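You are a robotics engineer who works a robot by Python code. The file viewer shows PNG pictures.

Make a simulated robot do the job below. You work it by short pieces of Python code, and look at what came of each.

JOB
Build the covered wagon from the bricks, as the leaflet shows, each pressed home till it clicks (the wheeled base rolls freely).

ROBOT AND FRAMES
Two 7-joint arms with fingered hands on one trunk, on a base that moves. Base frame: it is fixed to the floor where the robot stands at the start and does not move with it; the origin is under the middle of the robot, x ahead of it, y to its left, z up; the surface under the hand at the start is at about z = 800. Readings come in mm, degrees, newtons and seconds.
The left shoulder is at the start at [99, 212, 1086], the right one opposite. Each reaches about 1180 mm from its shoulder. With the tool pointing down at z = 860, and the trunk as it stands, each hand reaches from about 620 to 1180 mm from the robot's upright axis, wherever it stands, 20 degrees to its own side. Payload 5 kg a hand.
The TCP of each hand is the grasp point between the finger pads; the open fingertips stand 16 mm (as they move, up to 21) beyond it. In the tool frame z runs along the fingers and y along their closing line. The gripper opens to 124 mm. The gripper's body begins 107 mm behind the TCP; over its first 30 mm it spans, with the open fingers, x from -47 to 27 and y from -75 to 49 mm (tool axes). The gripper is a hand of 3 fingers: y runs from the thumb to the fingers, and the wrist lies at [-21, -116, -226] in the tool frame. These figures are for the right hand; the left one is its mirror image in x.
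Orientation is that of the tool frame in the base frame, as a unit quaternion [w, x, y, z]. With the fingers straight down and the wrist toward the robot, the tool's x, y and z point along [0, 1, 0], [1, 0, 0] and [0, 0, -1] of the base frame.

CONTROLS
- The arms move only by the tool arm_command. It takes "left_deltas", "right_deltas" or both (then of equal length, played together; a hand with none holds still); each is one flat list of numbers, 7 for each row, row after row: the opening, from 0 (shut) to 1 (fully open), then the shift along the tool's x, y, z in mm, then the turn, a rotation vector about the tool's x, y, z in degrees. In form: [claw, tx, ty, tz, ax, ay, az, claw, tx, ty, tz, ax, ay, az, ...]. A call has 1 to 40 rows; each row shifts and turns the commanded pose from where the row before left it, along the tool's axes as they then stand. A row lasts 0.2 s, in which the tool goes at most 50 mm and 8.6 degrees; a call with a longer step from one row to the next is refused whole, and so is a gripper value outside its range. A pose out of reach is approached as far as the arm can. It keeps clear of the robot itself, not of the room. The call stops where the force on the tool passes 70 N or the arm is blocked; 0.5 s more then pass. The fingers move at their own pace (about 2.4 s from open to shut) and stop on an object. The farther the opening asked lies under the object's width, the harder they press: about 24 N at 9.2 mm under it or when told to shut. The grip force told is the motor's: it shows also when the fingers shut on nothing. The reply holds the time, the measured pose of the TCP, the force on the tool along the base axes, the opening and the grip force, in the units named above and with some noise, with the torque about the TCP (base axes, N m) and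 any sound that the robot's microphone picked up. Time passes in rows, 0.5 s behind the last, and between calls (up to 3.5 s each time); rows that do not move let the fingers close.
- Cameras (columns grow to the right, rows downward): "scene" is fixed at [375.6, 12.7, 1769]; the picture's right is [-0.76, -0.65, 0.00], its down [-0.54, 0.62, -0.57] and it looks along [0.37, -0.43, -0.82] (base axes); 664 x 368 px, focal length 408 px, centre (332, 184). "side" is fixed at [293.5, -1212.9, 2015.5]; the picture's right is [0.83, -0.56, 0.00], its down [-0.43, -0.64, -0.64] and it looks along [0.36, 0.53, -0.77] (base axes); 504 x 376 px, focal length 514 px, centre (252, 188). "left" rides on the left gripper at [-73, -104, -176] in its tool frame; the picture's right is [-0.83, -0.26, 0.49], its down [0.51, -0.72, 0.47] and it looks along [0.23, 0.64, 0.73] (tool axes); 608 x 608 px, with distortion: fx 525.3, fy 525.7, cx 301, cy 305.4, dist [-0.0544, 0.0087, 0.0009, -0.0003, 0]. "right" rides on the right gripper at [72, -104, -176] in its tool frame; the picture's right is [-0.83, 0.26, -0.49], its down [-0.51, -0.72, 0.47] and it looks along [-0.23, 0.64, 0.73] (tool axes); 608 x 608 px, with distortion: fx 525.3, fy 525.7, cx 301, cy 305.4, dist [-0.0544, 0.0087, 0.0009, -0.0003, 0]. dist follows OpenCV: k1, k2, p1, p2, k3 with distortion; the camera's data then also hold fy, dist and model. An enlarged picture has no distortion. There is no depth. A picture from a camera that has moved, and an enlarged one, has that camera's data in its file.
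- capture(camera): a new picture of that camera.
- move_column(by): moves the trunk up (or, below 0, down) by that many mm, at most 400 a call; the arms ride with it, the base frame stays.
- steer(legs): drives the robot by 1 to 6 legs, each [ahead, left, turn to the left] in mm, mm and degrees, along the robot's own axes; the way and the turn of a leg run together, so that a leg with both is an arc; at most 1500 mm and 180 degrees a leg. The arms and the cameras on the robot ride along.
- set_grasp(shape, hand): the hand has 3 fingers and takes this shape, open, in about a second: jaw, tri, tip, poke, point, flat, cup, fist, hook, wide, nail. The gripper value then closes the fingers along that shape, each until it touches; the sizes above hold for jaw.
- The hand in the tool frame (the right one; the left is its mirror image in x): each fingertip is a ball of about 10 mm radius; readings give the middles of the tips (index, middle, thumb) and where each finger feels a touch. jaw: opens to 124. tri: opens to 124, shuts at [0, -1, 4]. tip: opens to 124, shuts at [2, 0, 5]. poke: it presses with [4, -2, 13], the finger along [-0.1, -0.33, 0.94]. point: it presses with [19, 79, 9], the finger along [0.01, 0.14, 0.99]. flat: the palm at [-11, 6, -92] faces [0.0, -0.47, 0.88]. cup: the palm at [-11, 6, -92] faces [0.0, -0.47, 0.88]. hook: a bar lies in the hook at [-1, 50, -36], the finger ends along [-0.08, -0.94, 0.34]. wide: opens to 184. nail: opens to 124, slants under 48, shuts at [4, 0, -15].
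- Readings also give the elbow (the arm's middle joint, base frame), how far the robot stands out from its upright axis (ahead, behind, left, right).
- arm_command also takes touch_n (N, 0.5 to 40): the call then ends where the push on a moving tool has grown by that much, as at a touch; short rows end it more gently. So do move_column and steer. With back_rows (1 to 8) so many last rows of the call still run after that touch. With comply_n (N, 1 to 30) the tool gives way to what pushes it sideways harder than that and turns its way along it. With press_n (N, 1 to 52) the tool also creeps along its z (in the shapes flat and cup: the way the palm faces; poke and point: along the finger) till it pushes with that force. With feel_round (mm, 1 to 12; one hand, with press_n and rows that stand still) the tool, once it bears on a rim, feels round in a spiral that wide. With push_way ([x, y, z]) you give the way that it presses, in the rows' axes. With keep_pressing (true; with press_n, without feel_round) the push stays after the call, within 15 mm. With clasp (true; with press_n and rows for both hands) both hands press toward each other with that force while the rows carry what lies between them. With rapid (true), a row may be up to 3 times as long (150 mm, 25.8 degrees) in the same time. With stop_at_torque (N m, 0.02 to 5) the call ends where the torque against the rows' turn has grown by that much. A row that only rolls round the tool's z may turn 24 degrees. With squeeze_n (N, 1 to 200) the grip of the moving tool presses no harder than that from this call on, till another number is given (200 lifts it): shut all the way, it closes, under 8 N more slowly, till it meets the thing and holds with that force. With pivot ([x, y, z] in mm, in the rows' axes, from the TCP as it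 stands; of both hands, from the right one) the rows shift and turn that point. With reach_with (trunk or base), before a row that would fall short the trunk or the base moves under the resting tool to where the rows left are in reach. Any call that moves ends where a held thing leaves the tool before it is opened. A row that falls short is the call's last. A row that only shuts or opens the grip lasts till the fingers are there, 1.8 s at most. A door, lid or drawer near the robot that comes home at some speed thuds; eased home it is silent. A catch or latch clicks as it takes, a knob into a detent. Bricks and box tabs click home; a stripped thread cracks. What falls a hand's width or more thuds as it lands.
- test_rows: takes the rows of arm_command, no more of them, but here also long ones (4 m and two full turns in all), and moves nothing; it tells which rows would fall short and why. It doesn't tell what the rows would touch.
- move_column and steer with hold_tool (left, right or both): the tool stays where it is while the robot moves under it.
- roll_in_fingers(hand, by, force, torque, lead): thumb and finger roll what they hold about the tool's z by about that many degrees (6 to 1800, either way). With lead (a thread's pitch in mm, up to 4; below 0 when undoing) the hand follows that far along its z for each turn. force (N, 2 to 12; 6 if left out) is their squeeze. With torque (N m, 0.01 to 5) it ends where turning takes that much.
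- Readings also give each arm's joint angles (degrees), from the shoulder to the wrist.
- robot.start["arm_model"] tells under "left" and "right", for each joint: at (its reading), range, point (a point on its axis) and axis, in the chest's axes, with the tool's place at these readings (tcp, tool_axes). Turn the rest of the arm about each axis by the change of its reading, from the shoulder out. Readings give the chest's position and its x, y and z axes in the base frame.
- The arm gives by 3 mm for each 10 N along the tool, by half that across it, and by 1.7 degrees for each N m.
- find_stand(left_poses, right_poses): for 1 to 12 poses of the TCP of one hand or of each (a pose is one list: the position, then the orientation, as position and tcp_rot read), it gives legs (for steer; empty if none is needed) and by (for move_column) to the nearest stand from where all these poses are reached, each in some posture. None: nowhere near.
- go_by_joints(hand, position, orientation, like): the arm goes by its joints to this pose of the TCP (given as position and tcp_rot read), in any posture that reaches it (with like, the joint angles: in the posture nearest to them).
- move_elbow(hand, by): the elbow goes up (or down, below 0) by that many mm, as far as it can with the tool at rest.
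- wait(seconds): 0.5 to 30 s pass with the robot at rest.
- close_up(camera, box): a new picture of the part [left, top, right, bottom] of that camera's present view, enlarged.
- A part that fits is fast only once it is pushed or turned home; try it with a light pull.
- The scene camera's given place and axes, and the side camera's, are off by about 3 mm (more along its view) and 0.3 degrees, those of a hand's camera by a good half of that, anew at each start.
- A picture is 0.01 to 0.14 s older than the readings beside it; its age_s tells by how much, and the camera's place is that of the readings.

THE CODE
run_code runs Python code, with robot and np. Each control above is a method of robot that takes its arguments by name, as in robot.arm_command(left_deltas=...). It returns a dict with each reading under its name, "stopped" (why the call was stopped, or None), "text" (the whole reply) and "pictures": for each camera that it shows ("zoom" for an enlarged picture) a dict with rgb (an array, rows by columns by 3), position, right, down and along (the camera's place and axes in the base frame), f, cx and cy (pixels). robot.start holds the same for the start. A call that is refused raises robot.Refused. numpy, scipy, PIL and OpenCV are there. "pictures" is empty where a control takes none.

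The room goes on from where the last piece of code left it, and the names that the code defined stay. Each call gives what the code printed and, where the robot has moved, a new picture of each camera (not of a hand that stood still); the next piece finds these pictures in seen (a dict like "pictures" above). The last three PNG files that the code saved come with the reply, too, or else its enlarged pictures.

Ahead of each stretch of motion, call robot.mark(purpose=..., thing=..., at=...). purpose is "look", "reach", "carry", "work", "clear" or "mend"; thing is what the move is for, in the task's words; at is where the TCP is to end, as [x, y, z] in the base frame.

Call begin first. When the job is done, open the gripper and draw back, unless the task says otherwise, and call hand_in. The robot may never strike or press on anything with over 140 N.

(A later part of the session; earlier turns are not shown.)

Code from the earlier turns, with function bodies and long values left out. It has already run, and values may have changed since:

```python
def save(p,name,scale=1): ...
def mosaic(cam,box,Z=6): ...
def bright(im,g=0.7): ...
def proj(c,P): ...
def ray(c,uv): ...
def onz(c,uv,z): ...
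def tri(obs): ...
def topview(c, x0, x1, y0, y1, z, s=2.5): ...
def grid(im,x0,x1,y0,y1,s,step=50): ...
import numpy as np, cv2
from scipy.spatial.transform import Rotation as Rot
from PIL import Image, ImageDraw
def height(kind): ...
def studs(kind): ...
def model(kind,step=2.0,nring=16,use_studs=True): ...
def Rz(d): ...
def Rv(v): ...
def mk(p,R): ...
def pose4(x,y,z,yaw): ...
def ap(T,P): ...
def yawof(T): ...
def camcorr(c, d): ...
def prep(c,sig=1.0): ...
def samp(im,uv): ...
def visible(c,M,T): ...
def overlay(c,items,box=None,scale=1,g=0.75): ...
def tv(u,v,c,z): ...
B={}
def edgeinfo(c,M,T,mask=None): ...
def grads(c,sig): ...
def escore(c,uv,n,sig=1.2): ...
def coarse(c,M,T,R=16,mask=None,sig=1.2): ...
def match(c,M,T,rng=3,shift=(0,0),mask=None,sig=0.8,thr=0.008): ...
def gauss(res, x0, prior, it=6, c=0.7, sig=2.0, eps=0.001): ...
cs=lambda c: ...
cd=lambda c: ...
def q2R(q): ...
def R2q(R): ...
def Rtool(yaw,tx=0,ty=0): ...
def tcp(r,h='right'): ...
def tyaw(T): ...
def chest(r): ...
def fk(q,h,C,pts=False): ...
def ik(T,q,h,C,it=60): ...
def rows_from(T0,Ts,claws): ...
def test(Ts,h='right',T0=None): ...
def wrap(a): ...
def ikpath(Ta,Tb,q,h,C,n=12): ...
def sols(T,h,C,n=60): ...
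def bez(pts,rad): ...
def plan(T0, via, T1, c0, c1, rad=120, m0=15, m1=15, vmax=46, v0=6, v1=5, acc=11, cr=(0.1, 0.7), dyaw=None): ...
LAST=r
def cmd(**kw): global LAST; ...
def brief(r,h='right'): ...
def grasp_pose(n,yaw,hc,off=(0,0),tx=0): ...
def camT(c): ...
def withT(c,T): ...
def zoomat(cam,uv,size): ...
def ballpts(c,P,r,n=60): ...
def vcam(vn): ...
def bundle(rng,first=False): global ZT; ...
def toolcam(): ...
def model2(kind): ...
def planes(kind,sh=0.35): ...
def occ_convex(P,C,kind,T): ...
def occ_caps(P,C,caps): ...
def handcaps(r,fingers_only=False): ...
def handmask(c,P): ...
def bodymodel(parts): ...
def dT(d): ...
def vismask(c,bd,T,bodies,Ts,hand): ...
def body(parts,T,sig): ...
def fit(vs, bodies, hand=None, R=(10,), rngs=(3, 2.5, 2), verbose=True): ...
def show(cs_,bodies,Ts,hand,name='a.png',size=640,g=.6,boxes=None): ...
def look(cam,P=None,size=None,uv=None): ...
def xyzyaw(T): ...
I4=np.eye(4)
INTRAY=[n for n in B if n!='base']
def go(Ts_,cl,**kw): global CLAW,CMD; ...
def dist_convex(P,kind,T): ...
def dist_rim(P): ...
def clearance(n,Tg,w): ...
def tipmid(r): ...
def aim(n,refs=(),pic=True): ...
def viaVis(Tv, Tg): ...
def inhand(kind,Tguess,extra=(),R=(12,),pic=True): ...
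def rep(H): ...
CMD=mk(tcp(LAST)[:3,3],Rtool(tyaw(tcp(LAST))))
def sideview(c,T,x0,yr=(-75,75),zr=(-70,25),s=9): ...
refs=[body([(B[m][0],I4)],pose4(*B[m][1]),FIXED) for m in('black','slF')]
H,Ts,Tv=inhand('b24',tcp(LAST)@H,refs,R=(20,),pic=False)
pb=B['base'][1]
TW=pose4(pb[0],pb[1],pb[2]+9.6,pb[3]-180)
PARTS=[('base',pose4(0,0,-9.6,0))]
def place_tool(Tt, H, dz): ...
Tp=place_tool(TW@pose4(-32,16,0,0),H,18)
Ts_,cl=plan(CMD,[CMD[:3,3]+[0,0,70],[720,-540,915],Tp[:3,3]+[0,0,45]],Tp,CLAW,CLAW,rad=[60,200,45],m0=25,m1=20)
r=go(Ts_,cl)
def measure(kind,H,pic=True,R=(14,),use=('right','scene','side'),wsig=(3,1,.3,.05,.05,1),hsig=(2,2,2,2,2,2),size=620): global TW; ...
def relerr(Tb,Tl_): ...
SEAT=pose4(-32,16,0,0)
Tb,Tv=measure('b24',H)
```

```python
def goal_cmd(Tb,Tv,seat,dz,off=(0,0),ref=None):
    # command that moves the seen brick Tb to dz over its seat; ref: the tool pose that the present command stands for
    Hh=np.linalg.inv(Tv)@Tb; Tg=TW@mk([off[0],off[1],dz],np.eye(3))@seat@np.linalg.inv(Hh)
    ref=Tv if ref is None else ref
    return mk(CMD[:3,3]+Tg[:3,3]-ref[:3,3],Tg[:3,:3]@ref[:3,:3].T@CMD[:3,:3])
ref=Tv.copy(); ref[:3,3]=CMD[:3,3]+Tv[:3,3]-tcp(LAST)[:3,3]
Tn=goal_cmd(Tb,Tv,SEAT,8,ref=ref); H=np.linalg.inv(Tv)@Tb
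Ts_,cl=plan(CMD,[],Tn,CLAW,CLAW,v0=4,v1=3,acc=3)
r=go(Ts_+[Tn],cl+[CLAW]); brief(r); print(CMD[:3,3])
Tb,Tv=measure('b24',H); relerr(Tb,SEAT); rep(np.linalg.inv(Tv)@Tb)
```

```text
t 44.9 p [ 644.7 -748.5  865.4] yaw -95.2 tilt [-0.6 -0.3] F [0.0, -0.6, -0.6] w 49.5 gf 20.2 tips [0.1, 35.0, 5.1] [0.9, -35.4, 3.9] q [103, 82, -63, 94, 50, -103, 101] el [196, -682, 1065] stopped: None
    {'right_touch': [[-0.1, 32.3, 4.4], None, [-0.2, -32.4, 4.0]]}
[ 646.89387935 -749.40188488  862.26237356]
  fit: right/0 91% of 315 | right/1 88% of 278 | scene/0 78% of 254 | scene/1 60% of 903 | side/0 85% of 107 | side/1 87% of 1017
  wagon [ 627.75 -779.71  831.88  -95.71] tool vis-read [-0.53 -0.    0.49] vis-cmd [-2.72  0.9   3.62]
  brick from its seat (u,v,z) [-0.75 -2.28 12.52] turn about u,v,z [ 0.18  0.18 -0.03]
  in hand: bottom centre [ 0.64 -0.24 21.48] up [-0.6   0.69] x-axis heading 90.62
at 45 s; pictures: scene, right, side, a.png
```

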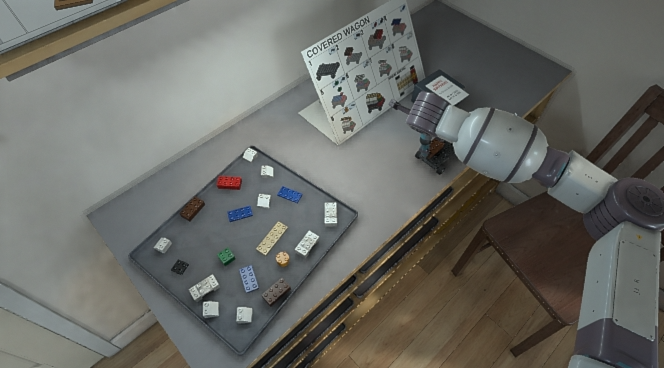

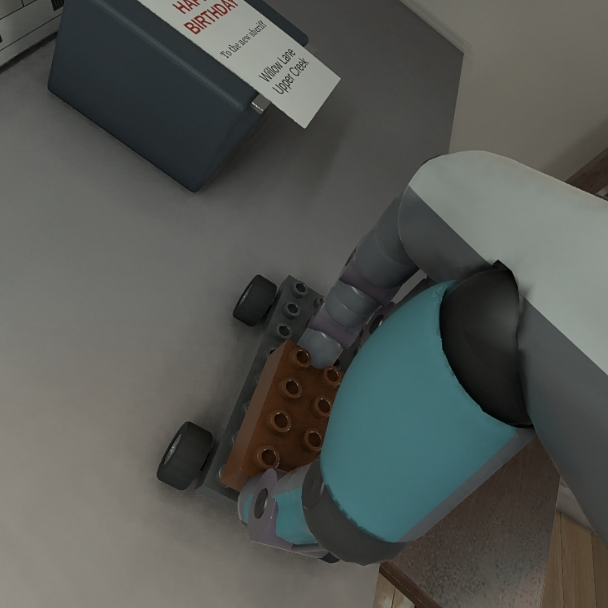

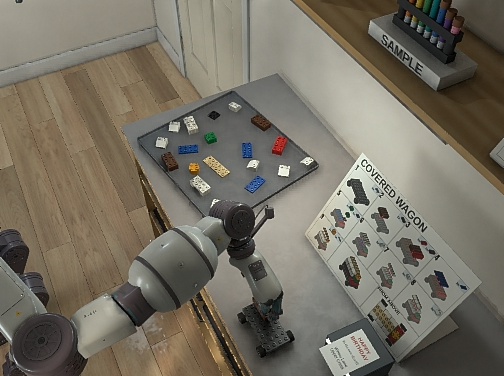

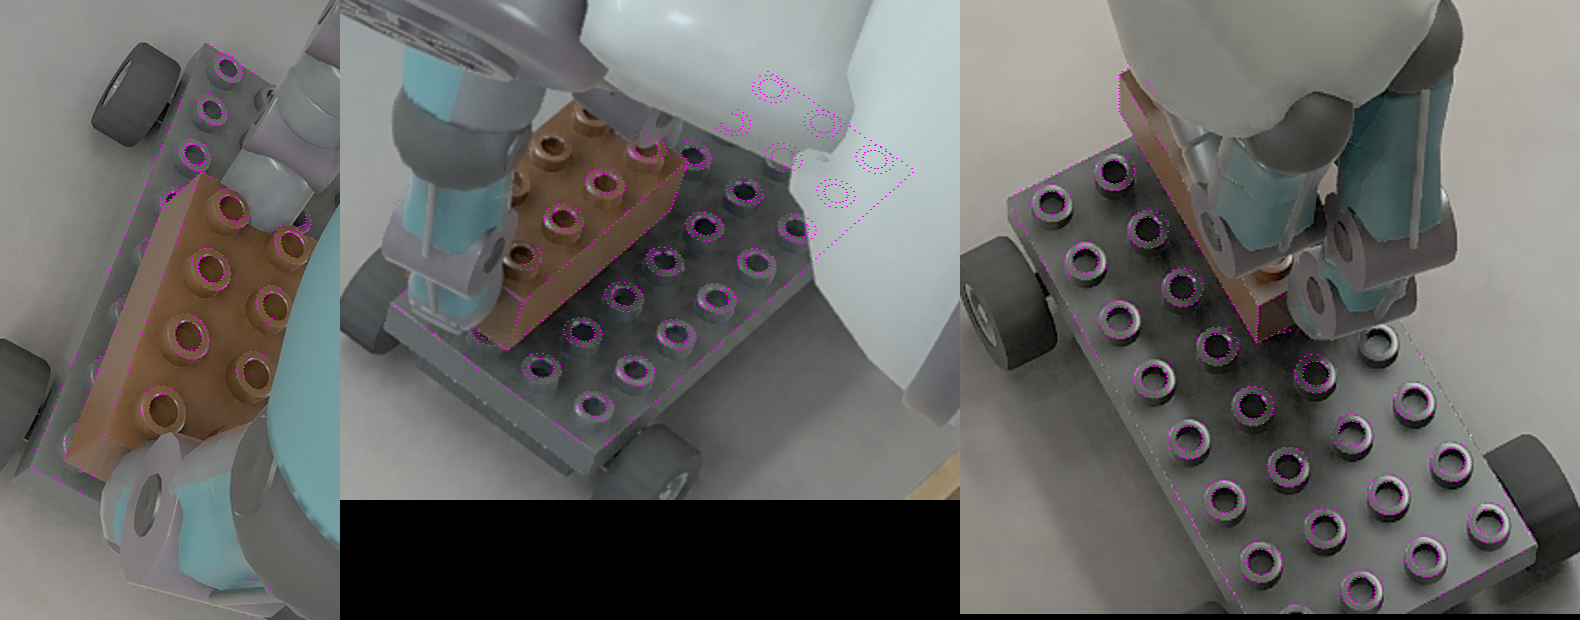

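```python
def sync():
    global CMD
    CMD=tcp(LAST).copy()
sync()
Tn=goal_cmd(Tb,Tv,SEAT,6.3); H=np.linalg.inv(Tv)@Tb
Ts_,cl=plan(CMD,[],Tn,CLAW,CLAW,v0=4,v1=3,acc=3)
r=go(Ts_+[Tn],cl+[CLAW]); brief(r); print(CMD[:3,3])
Tb,Tv=measure('b24',H,pic=False); relerr(Tb,SEAT); rep(np.linalg.inv(Tv)@Tb)
```

```text
t 45.6 p [ 646.5 -750.1  860.4] yaw -94.6 tilt [-0.8 -0.8] F [0.1, -0.2, -0.1] w 49.5 gf 20.3 tips [0.1, 35.0, 5.1] [-0.2, -35.8, 3.8] q [102, 82, -64, 94, 50, -103, 100] el [202, -680, 1062] stopped: None
    {'right_touch': [[-0.2, 31.5, 5.2], None, [0.4, -32.3, 3.6]]}
[ 646.97367942 -749.40943884  859.18178335]
  fit: right/0 93% of 318 | right/1 92% of 224 | scene/0 78% of 247 | scene/1 55% of 909 | side/0 88% of 111 | side/1 89% of 1025
  wagon [ 627.85 -779.66  831.81  -95.73] tool vis-read [-0.04  0.17 -0.61] vis-cmd [-0.51 -0.52  0.6 ]
  brick from its seat (u,v,z) [ 0.73 -0.31  6.44] turn about u,v,z [-0.39 -0.19  0.67]
  in hand: bottom centre [ 0.44 -0.16 21.53] up [-0.42  0.71] x-axis heading 90.44
at 46 s; pictures: scene, right, side, 299_zoom.png, 301_zoom.png, 303_zoom.png
```

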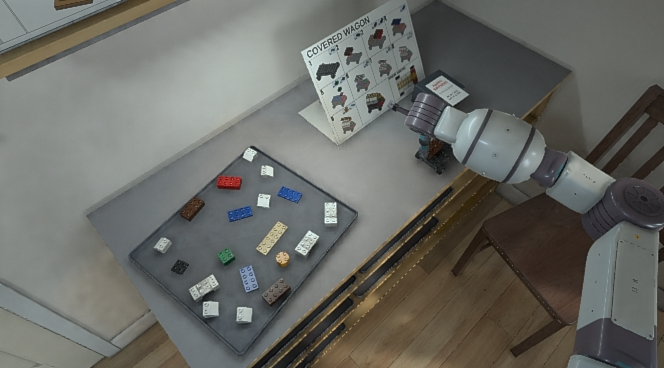

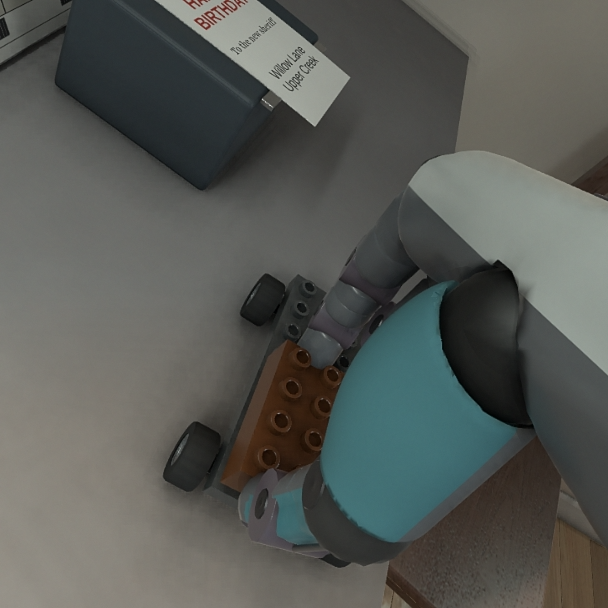

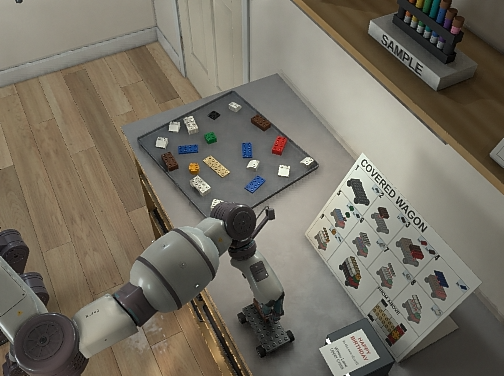

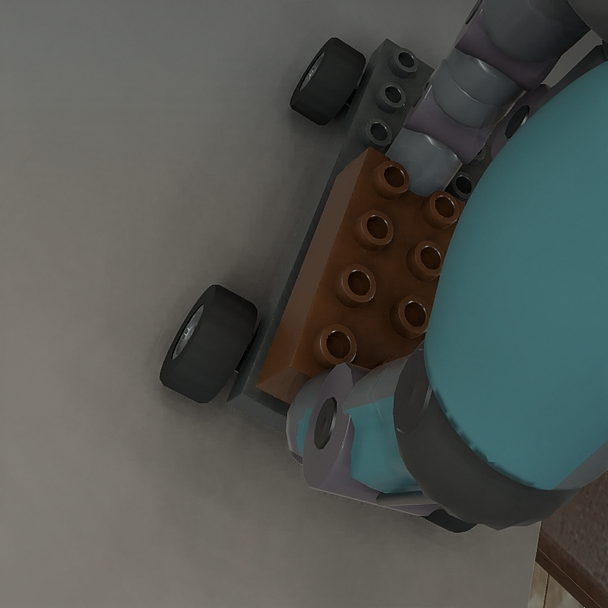

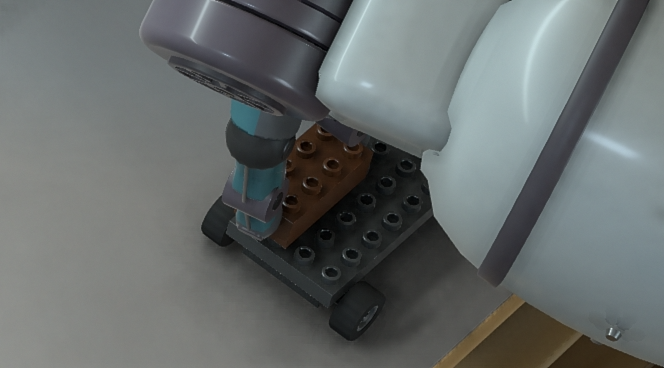

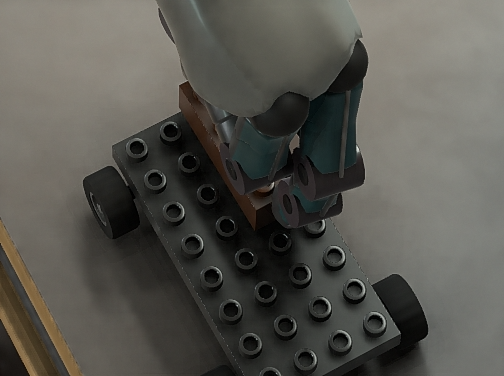

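```python
robot.mark(purpose='work',thing='brown brick',at=[646,-750,853])
import matplotlib; 
def blend(Ta,Tb_,w):
    return mk(Ta[:3,3]*(1-w)+Tb_[:3,3]*w,Rot.from_rotvec(w*Rot.from_matrix(Tb_[:3,:3]@Ta[:3,:3].T).as_rotvec()).as_matrix()@Ta[:3,:3])
def down(T,d): return mk(T[:3,3]-[0,0,d],T[:3,:3])
H=np.linalg.inv(Tv)@Tb
Tn=blend(down(CMD,1),goal_cmd(Tb,Tv,SEAT,5.4),.7)
r=go([down(Tn,d) for d in(0,1.5,3,4.5,6,7.5)],[CLAW]*6,touch_n=4); brief(r)
Tb,Tv=measure('b24',H,pic=True); relerr(Tb,SEAT); rep(np.linalg.inv(Tv)@Tb)
```

```text
Traceback (most recent call last):
  File "code48", line 3, in <module>
    import matplotlib;
    ^^^^^^^^^^^^^^^^^
ModuleNotFoundError: No module named 'matplotlib'
at 46 s; pictures: none, as the robot has not moved
```

```python
def blend(Ta,Tb_,w):
    return mk(Ta[:3,3]*(1-w)+Tb_[:3,3]*w,Rot.from_rotvec(w*Rot.from_matrix(Tb_[:3,:3]@Ta[:3,:3].T).as_rotvec()).as_matrix()@Ta[:3,:3])
def down(T,d): return mk(T[:3,3]-[0,0,d],T[:3,:3])
H=np.linalg.inv(Tv)@Tb
Tn=blend(down(CMD,1),goal_cmd(Tb,Tv,SEAT,5.4),.7)
r=go([down(Tn,d) for d in(0,1.5,3,4.5,6,7.5)],[CLAW]*6,touch_n=4); brief(r)
Tb,Tv=measure('b24',H,pic=True); relerr(Tb,SEAT); rep(np.linalg.inv(Tv)@Tb)
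```

```text
t 47.3 p [ 646.7 -749.6  856.8] yaw -95.3 tilt [-0.6 -0.3] F [0.1, -0.1, 1.2] w 49.6 gf 19.9 tips [0.1, 35.0, 5.1] [-0.2, -35.8, 3.8] q [102, 82, -63, 94, 50, -102, 101] el [198, -679, 1060] stopped: stopped in row 6 (right hand): the force on the tool changed by as much as was asked; the commanded pose now lies on the row's line, as far along as the tool got
    {'right_touch': [[0.5, 31.8, 5.5], None, [-0.2, -32.6, 3.2]], 'stopped in row 6 (right hand)': "the force on the tool changed by as much as was asked; the commanded pose now lies on the row's line, as far along as the tool got"}
  fit: right/0 94% of 317 | right/1 92% of 218 | scene/0 80% of 251 | scene/1 56% of 879 | side/0 87% of 105 | side/1 89% of 1018
  wagon [ 627.77 -779.87  831.77  -95.66] tool vis-read [-0.2   0.09 -0.3 ] vis-cmd [-0.63 -0.55  5.84]
  brick from its seat (u,v,z) [-0.03  0.04  3.33] turn about u,v,z [0.14 0.02 0.02]
  in hand: bottom centre [ 0.51 -0.19 21.39] up [-0.46  0.62] x-axis heading 90.48
at 47 s; pictures: scene, right, side, a.png
```

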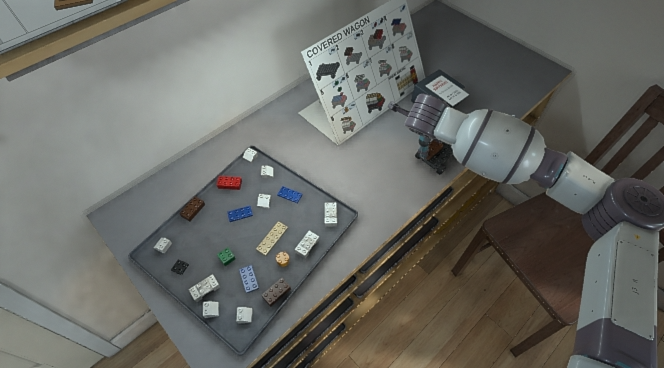

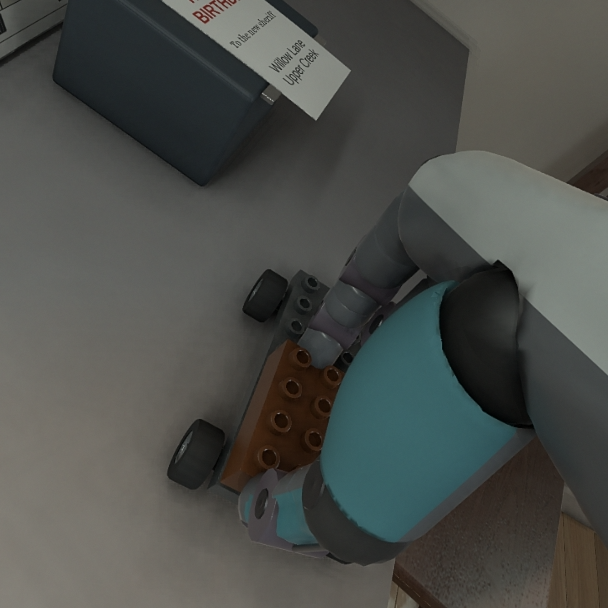

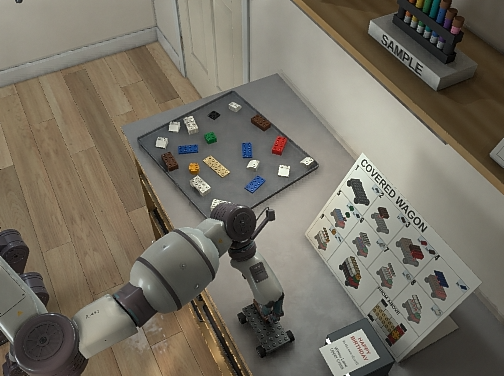

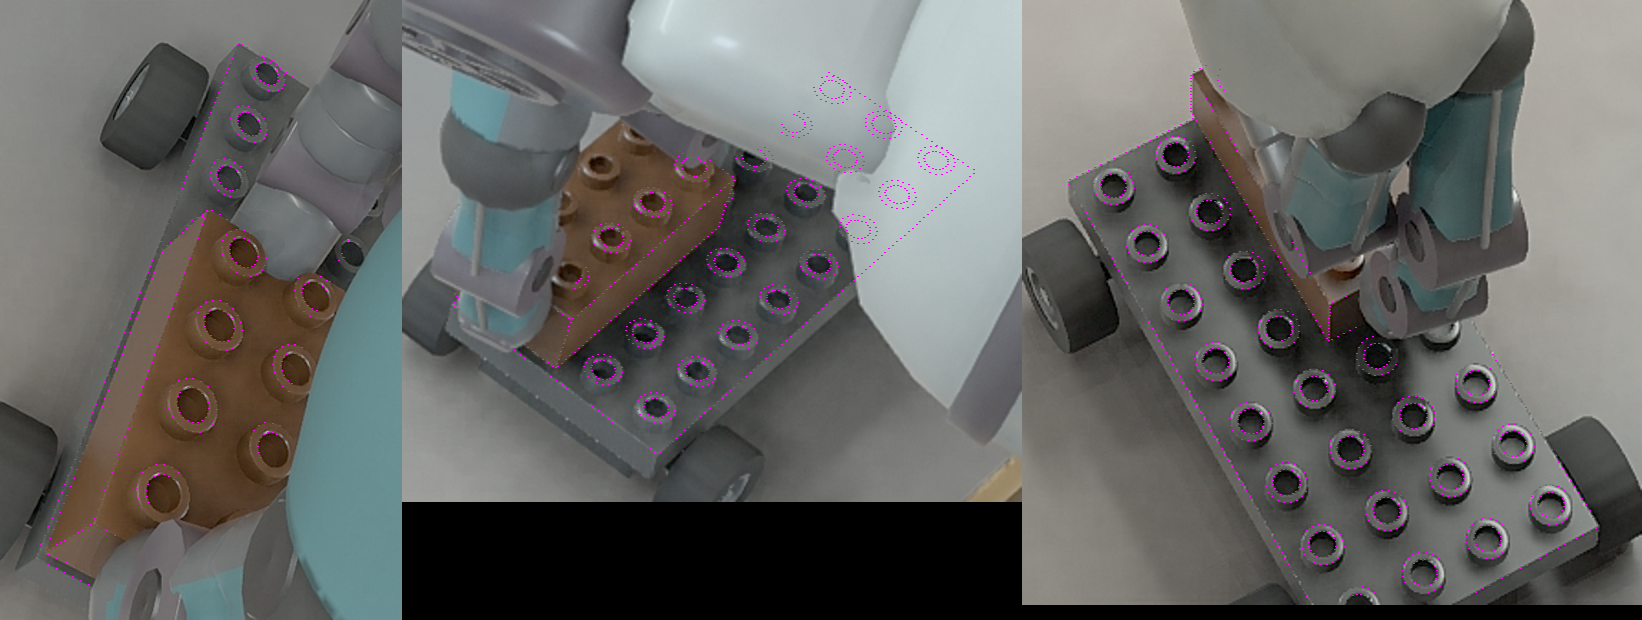

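```python
sync()
r=go([CMD]*7,[CLAW]*7,press_n=22); brief(r); print(r['text'].split('chest axes')[1])
H=np.linalg.inv(Tv)@Tb
Tb,Tv=measure('b24',H,pic=True); relerr(Tb,SEAT); rep(np.linalg.inv(Tv)@Tb)
```

```text
t 48.9 p [ 647.1 -748.7  853.7] yaw -95.3 tilt [-0.7  0.1] F [0.2, 0.5, 20.8] w 50.8 gf 23.7 tips [0.1, 35.0, 5.1] [0.1, -36.1, 3.0] q [101, 82, -63, 94, 50, -102, 102] el [195, -680, 1058] stopped: None
    {'right_mean force': [0.81, -0.24, 15.5], 'right_touch': [[0.0, 33.5, 5.8], None, [-0.2, -31.1, 2.3]]}
: [[0.8092, -0.001, -0.5876], [0.0, 1.0, -0.0017], [0.5876, 0.0014, 0.8092]]
  fit: right/0 94% of 321 | right/1 92% of 213 | scene/0 82% of 249 | scene/1 50% of 860 | side/0 88% of 102 | side/1 89% of 1016
  wagon [ 627.82 -779.81  831.72  -95.66] tool vis-read [-0.72 -0.13  0.42] vis-cmd [-0.32  0.77 -2.68]
  brick from its seat (u,v,z) [0.02 0.05 2.54] turn about u,v,z [ 0.94 -0.21 -0.06]
  in hand: bottom centre [ 0.62  0.46 19.88] up [-0.91  0.44] x-axis heading 90.44
at 49 s; pictures: scene, side, a.png
```

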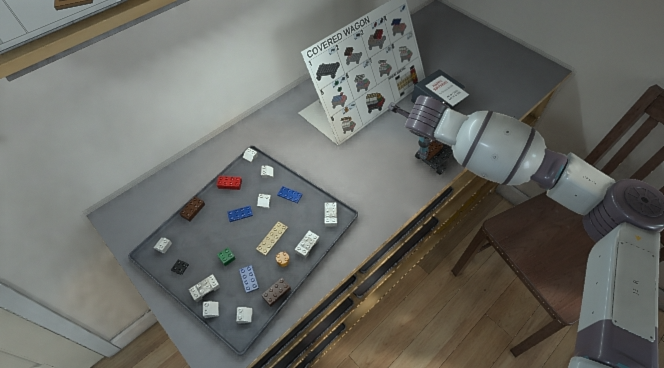

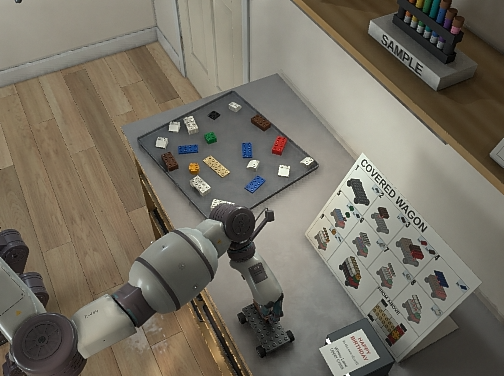

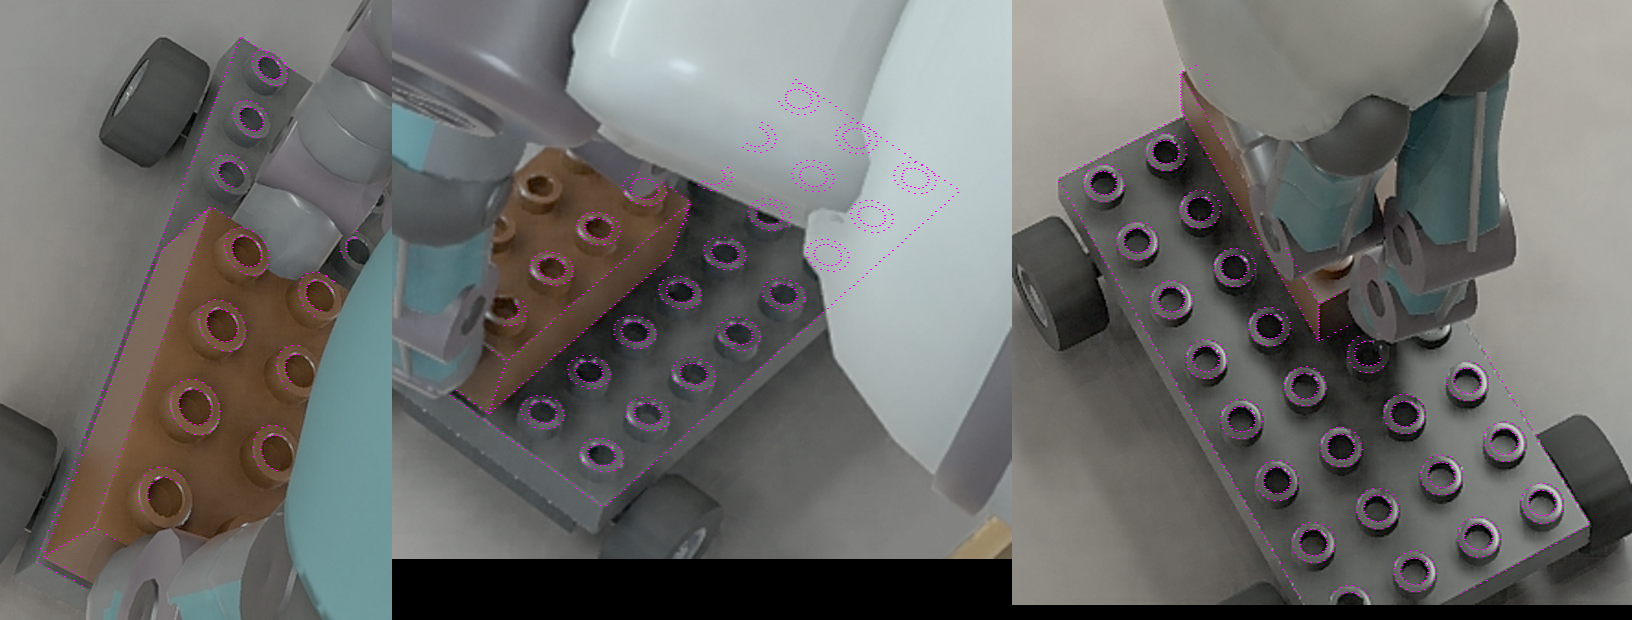

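```python
r=go([CMD]*7,[CLAW]*7,press_n=34); brief(r); print(r['text'].split('chest axes')[1])
H=np.linalg.inv(Tv)@Tb
Tb,Tv=measure('b24',H,pic=True); relerr(Tb,SEAT); rep(np.linalg.inv(Tv)@Tb)
```

```text
t 50.5 p [ 647.  -748.8  850.9] yaw -95.3 tilt [-0.8  0.5] F [2.3, -0.2, 33.1] w 50.6 gf 24.1 tips [-0.3, 35.3, 3.6] [1.2, -34.9, 2.9] q [101, 82, -63, 94, 50, -101, 102] el [196, -683, 1056] stopped: None
    {'right_mean force': [1.79, -0.38, 28.89], 'right_touch': [[0.3, 34.0, 4.6], None, [0.0, -30.6, 3.1]], 'heard': 'click'}
: [[0.8095, -0.0016, -0.5871], [-0.0001, 1.0, -0.0028], [0.5871, 0.0023, 0.8095]]
heard: click
  fit: right/0 90% of 306 | right/1 90% of 211 | scene/0 81% of 241 | scene/1 50% of 846 | side/0 86% of 94 | side/1 89% of 1011
  wagon [ 627.77 -779.76  831.69  -95.62] tool vis-read [-0.67  0.11 -0.32] vis-cmd [-0.37  0.91 -6.22]
  brick from its seat (u,v,z) [ 0.07  0.03 -0.17] turn about u,v,z [-0.06 -0.16 -0.06]
  in hand: bottom centre [ 0.49  0.53 19.07] up [0.42 0.68] x-axis heading 90.39
at 51 s; pictures: scene, right, side, a.png
```

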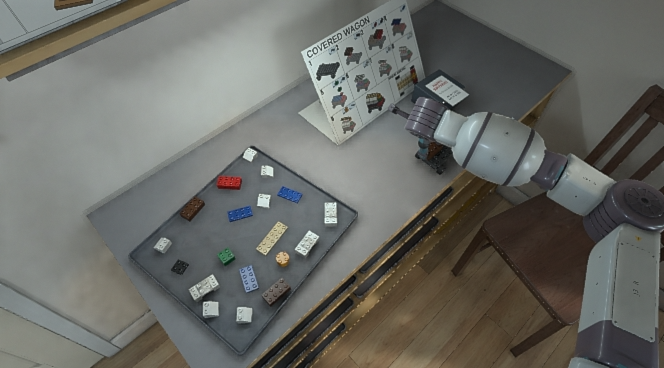

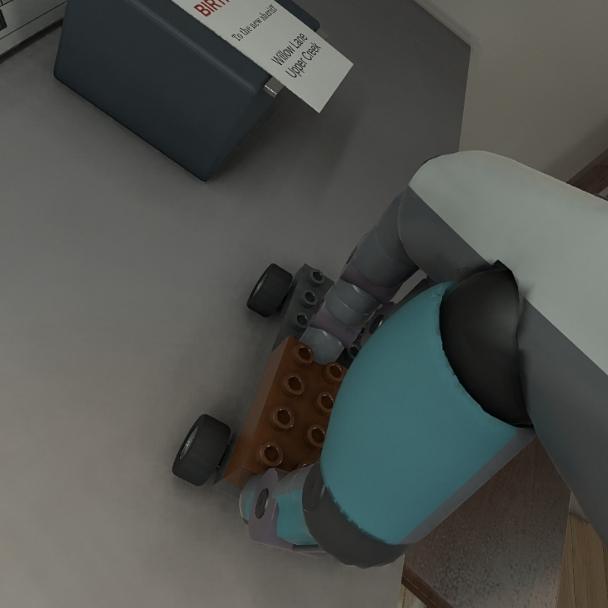

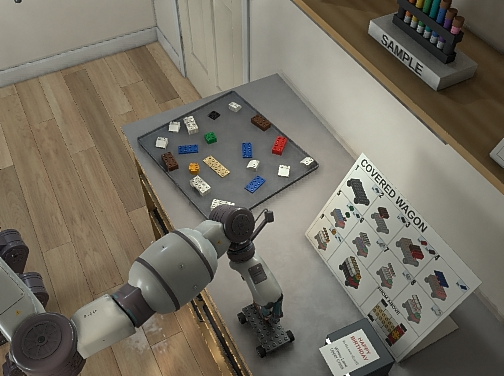

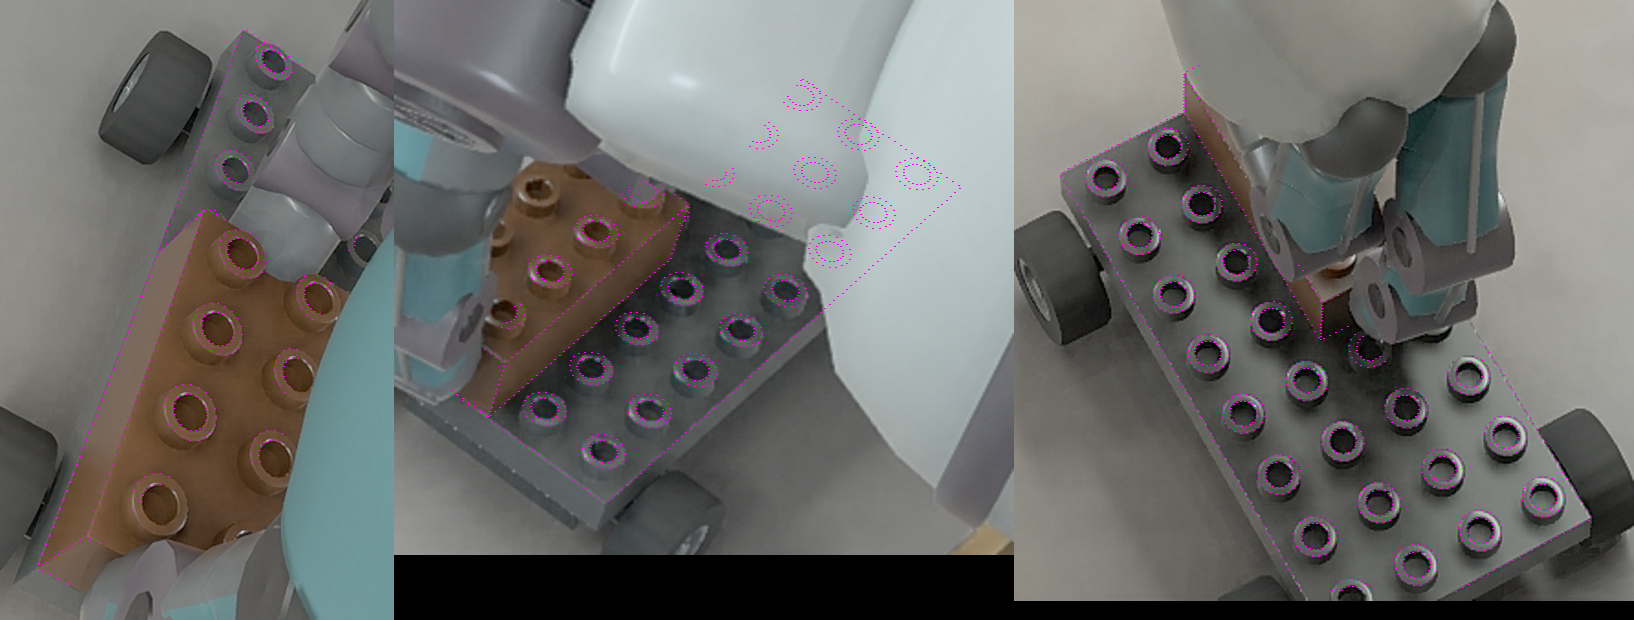

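```python
PARTS.append(('b24',SEAT))
robot.mark(purpose='clear',thing='brown brick',at=[647,-749,900])
sync()
r=go([CMD],[CLAW]); brief(r)
if r['right_contact_force'][2]<8:
    sync(); r=go([CMD],[.60]); brief(r)
```

```text
t 50.8 p [ 647.  -748.8  850.9] yaw -95.3 tilt [-0.8  0.5] F [3.2, -0.4, 33.1] w 50.6 gf 23.8 tips [-0.3, 35.3, 3.6] [1.2, -34.9, 2.9] q [101, 82, -63, 94, 50, -101, 102] el [196, -683, 1056] stopped: None
    {'right_mean force': [2.47, -0.31, 33.08], 'right_touch': [[0.1, 33.1, 5.2], None, [-0.2, -31.2, 2.7]]}
at 51 s; pictures: scene, side
```

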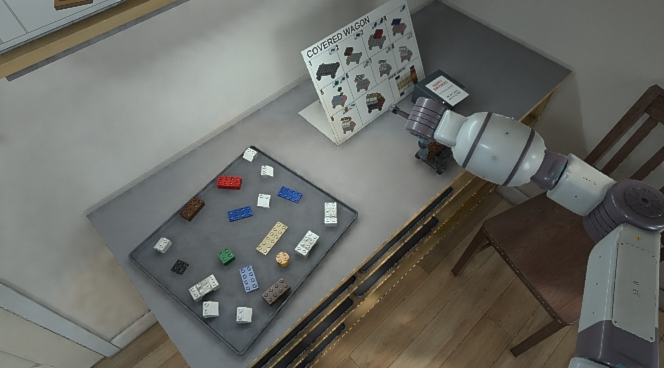

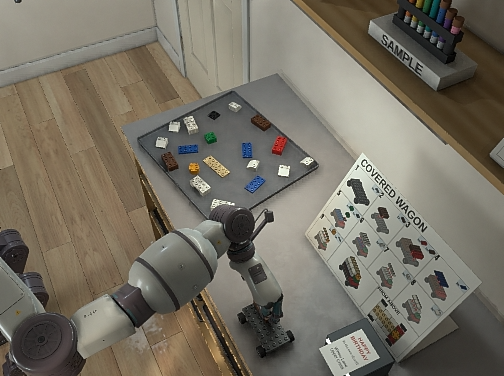

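```python
def up(d,n=2,claw=None,**kw):
    T=CMD.copy(); return go([down(T,-d*(i+1)/n) for i in range(n)],[CLAW if claw is None else claw]*n,**kw)
r=up(10); brief(r); F1=r['right_contact_force'][2]
k=10/(33.1-F1); print(k)
if F1>1 and 0.2<k<0.9:
    r=up(F1*k); brief(r)
```

```text
t 51.7 p [ 648.2 -750.   851.1] yaw -95.4 tilt [-0.8 -0.1] F [1.1, 0.0, 18.4] w 50.5 gf 24.3 tips [0.0, 34.9, 4.9] [-0.1, -36.4, 3.0] q [101, 82, -63, 94, 50, -102, 102] el [200, -679, 1058] stopped: None
    {'right_touch': [[-0.2, 33.3, 5.1], None, [0.7, -30.8, 3.6]]}
0.6802721088435373
t 52.4 p [ 646.8 -751.3  853.3] yaw -95.2 tilt [-0.7 -0.3] F [-0.7, -0.9, -0.4] w 50.3 gf 23.5 tips [0.0, 34.9, 4.9] [-0.1, -36.4, 3.0] q [101, 82, -62, 94, 50, -102, 101] el [201, -678, 1059] stopped: None
    {'right_touch': [[-0.1, 31.6, 5.1], None, [-0.4, -31.3, 2.8]]}
at 52 s; pictures: scene, left, side
```

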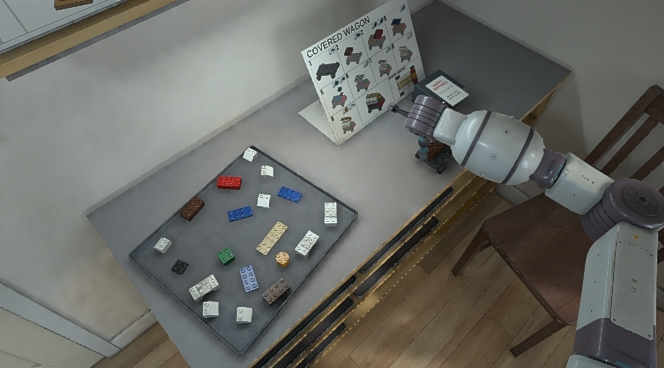

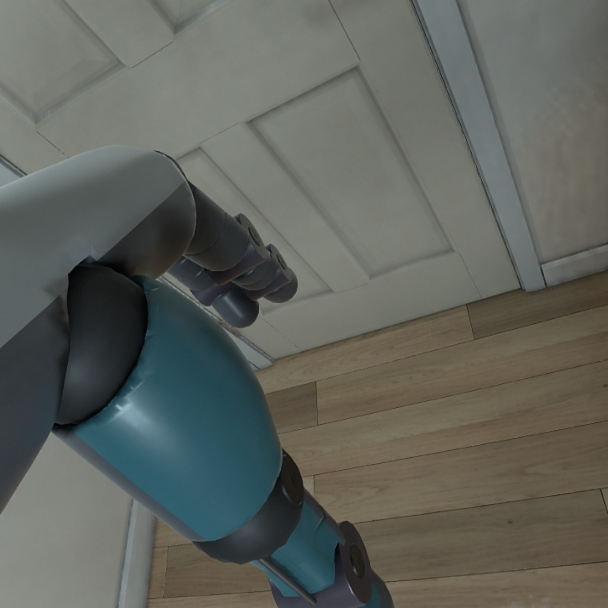

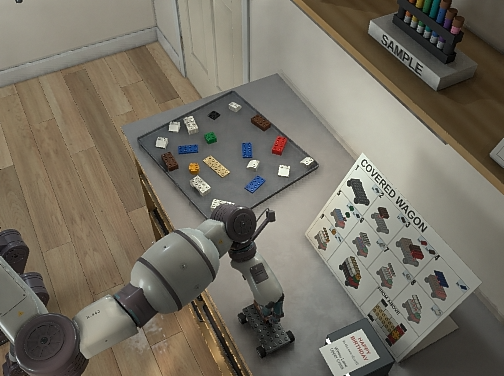

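```python
def claw_for(w): return (w-1.2)/119.5
MID=np.array([0.2,-0.5,4.4])
def gpose(n,yaw,zt=16.0,off=(0,0),tx=0):
    # zt: height of the TCP over the brick's bottom
    return grasp_pose(n,yaw,zt-MID[2],off,tx)
def travel(T1,c1,via,rad,m0=25,m1=15,cr=(.25,.8),dyaw=None,check=True,**kw):
    Ts_,cl=plan(CMD,via,T1,CLAW,c1,rad=rad,m0=m0,m1=m1,cr=cr,dyaw=dyaw)
    if check:
        t=robot.test_rows(right_deltas=rows_from(CMD,Ts_,cl))
        if 'every row is in reach' not in t: print('NOT MOVED',t['text']); return None
    r=go(Ts_,cl,**kw); brief(r); return r
def to_brick(n,yaw,w,off=(0,0),tx=0,lift=45,zt=16,dyaw=None,hov=34):
    Tg=gpose(n,yaw,zt,off,tx); print('  clearance',clearance(n,Tg,w))
    robot.mark(purpose='reach',thing=LABEL(n),at=[float(v) for v in Tg[:3,3].round()])
    Th=down(Tg,-hov); p=CMD[:3,3]; zc=p[2]+lift
    via=[p+[0,0,lift]]
    if p[1]<-600: via+=[[min(740,max(p[0],Th[0,3])),-540,max(zc,905)]]
    via+=[Th[:3,3]+[0,0,35]]
    return travel(Th,claw_for(w),via,[lift,200,35] if len(via)==3 else [lift,35],dyaw=dyaw)
def LABEL(n):
    for k,v in(('brown','brown brick'),('red','red brick'),('blue','blue plate'),('green','green brick'),('black','black plate'),('arch','white arch brick'),('round','round orange brick'),('tan','tan roof plate'),('sl','white slope brick')):
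        if n.startswith(k): return v
sync()
r=go([down(CMD,1.5)],[.60]); brief(r); sync()
r=to_brick('brownA',B['brownA'][1][3],74)
```

```text
t 53.3 p [ 647.  -751.2  853. ] yaw -95.2 tilt [-0.7 -0.3] F [-0.4, 1.1, 0.2] w 55.1 gf 0.0 tips [-0.3, 37.3, 5.0] [-0.5, -38.1, 3.3] q [101, 81, -62, 94, 50, -102, 101] el [201, -678, 1059] stopped: None
    {'right_touch': [[-0.2, 32.2, 4.9], None, [-0.1, -30.6, 2.9]]}
  clearance [('rim', 6.0), ('red', 17.3)]
t 58.0 p [1037.2 -173.3  855.7] yaw -79.9 tilt [ 0.2 -0.2] F [0.5, -0.2, -0.2] w 74.7 gf 0.0 tips [-0.2, 46.5, 4.1] [0.3, -48.2, 4.7] q [127, 4, -98, 28, 61, -96, 102] el [580, -208, 1098] stopped: None
at 58 s; pictures: scene, right, side
```

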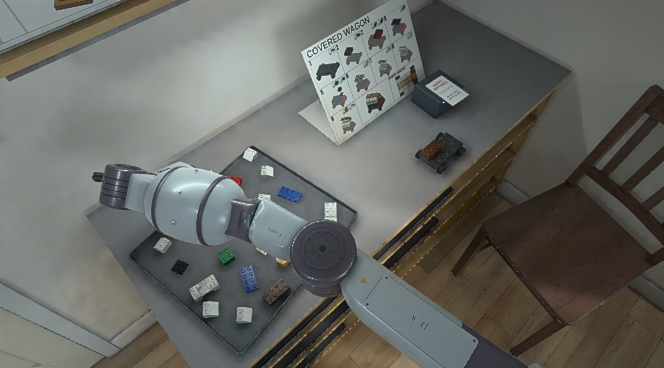

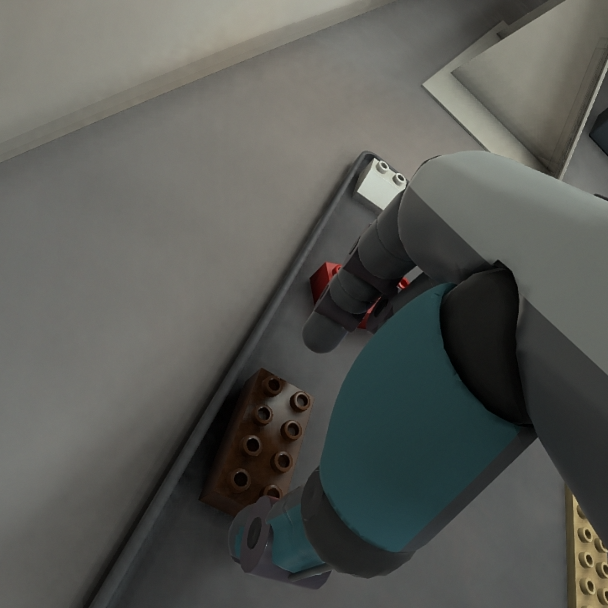

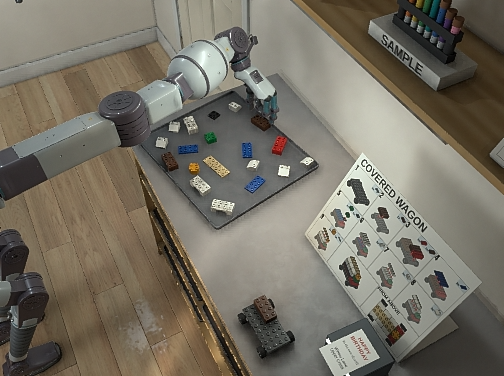

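```python
def wagon(pic=False,use=('scene','side'),R=(14,),sig=(6,1.5,.3,.05,.05,2)):
    global TW
    vs=[look(c,TW[:3,3]+[0,0,20]) for c in use]; bod=[body(PARTS,TW,sig)]
    Ts,cs_,x,sd=fit(vs,bod,LAST,R=R); print('  wagon',xyzyaw(Ts[0]).round(2),'moved',(xyzyaw(Ts[0])-xyzyaw(TW)).round(2)); TW=Ts[0]
    if pic: show(cs_,bod,Ts,LAST,name='w.png',size=750)
def tiny(): Image.new('RGB',(8,8)).save('none.png')
def grip(n,dyaw,wobj,off=(0,0),tx=0,zt=16.0,under=22.5,rise=2.0):
    sync(); Tv=aim(n,pic=False)
    Tg=viaVis(Tv,gpose(n,B[n][1][3]+dyaw,zt,off,tx))
    Ts_,cl=plan(CMD,[Tg[:3,3]+[0,0,20]],Tg,CLAW,CLAW,rad=10,m0=0,m1=15,v0=6,v1=2,acc=3)
    r=go(Ts_,cl,touch_n=8); brief(r)
    if r['stopped'] or r['right_contact_force'][2]>5: return False
    T=CMD.copy(); c=claw_for(wobj-under)
    r=go([T,down(T,-rise/2),down(T,-rise),down(T,-rise)],[claw_for(wobj-2),claw_for(wobj-10),c,c]); brief(r)
    return r['right_finger_force']>8
wagon(True)
ok=grip('brownA',0,63.6); print(ok)
H,Ts,Tv=inhand('b24',pose4(*B['brownA'][1])); rep(H)
```

```text
fit: scene/0 93% of 1622 | side/0 91% of 1668
  wagon [ 627.67 -781.13  831.71  -95.5 ] moved [-0.1  -1.37  0.02  0.12]
  fit: right/0 88% of 449 | right/1 73% of 57
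  brick moved [0.26 0.26 0.   0.04] tool vis-cmd [-0.05  0.54  0.89] -0.06
t 60.1 p [1034.8 -175.6  820.4] yaw -79.3 tilt [-0.1  0.1] F [0.0, 0.1, 1.2] w 74.8 gf 0.1 tips [-0.2, 46.5, 4.1] [0.3, -48.2, 4.7] q [125, 5, -97, 30, 60, -95, 104] el [577, -215, 1074] stopped: None
t 61.4 p [1034.8 -175.3  821.5] yaw -79.4 tilt [-0.2  0.1] F [-0.1, -0.3, 1.5] w 51.4 gf 24.6 tips [0.0, 33.8, 5.3] [-0.5, -38.5, 2.9] q [125, 5, -97, 30, 60, -95, 104] el [578, -219, 1078] stopped: None
    {'right_touch': [[-0.2, 31.3, 5.6], None, [0.3, -33.1, 2.7]]}
True
  fit: right/0 86% of 328
  in hand: bottom centre [ 0.64 -1.42 16.9 ] up [0.09 0.32] x-axis heading 90.08
at 61 s; pictures: scene, right, side, w.png, a.png
```

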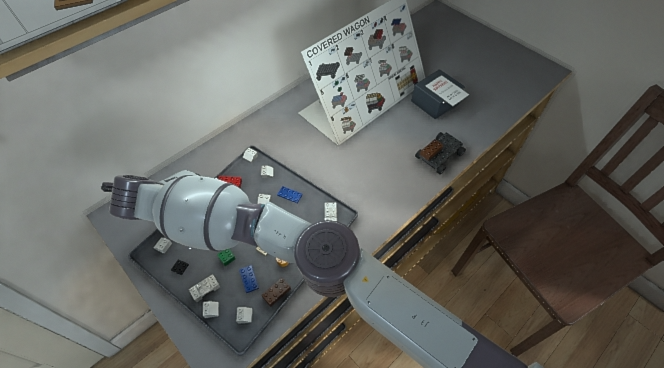

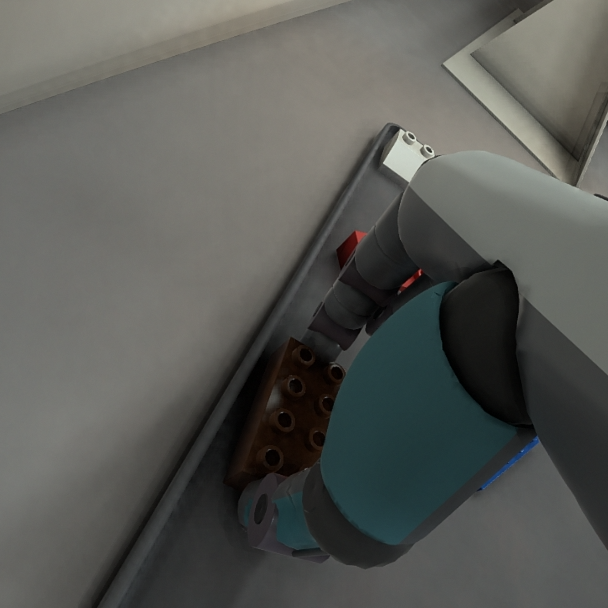

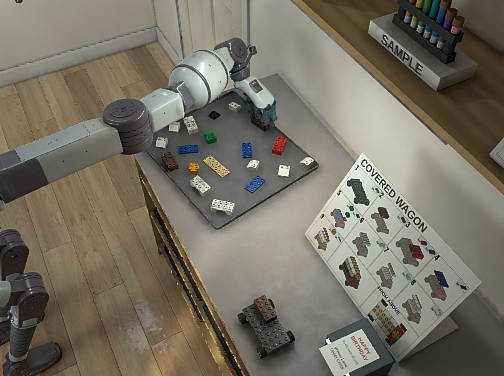

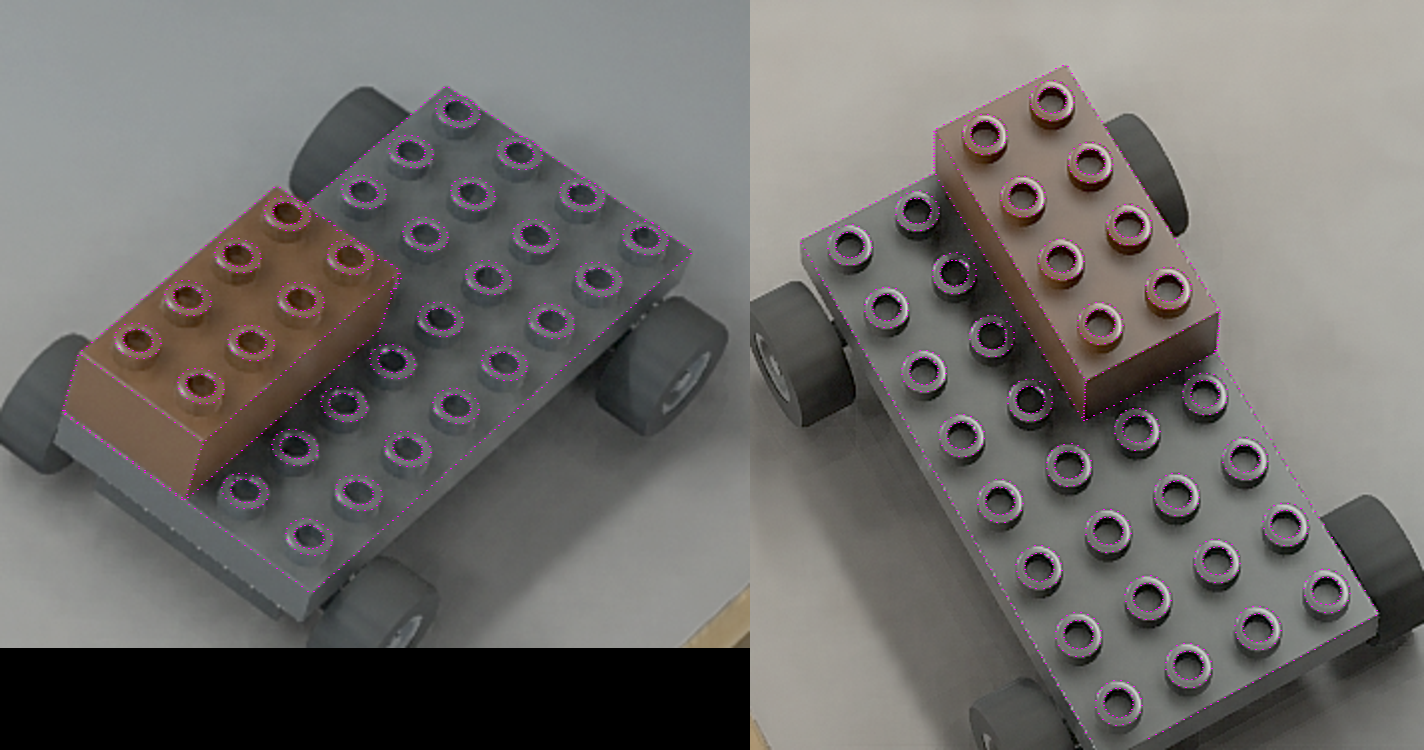

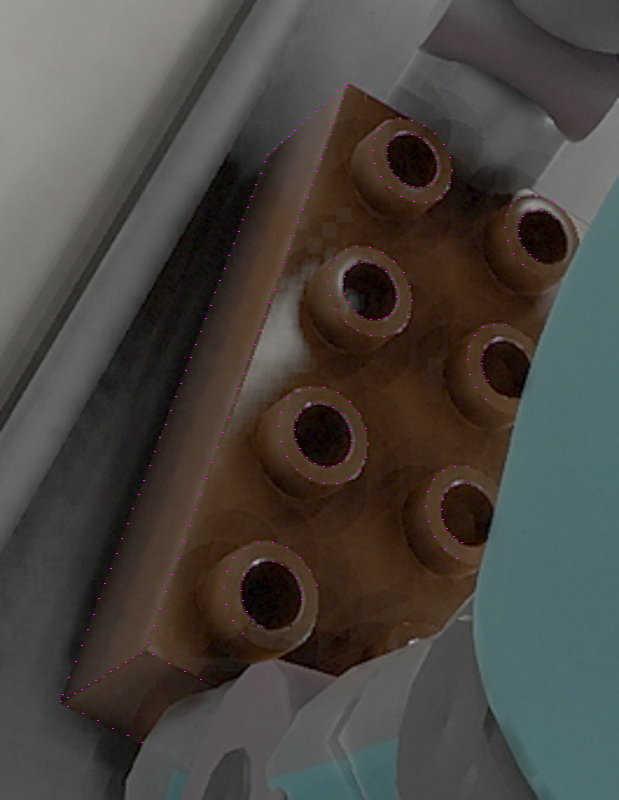

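```python
T=CMD.copy()
r=go([T,down(T,-1.8),down(T,-3.6),down(T,-3.6)],[.46,.46,.46,.335]); brief(r)
H,Ts,Tv=inhand('b24',pose4(*B['brownA'][1]),pic=False); rep(H)
```

```text
t 63.1 p [1035.3 -175.3  825.6] yaw -79.3 tilt [-0.2  0.1] F [0.1, -0.6, 0.6] w 53.9 gf 23.9 tips [0.1, 34.8, 5.0] [0.2, -37.0, 1.9] q [125, 5, -97, 30, 60, -95, 104] el [577, -219, 1081] stopped: None
    {'right_touch': [[-0.6, 33.0, 5.0], None, [0.0, -30.8, 3.8]]}
  fit: right/0 85% of 328
  in hand: bottom centre [ 0.87 -0.11 18.89] up [-0.01  0.57] x-axis heading 90.08
at 63 s; pictures: scene, right, side, 351_zoom.png
```

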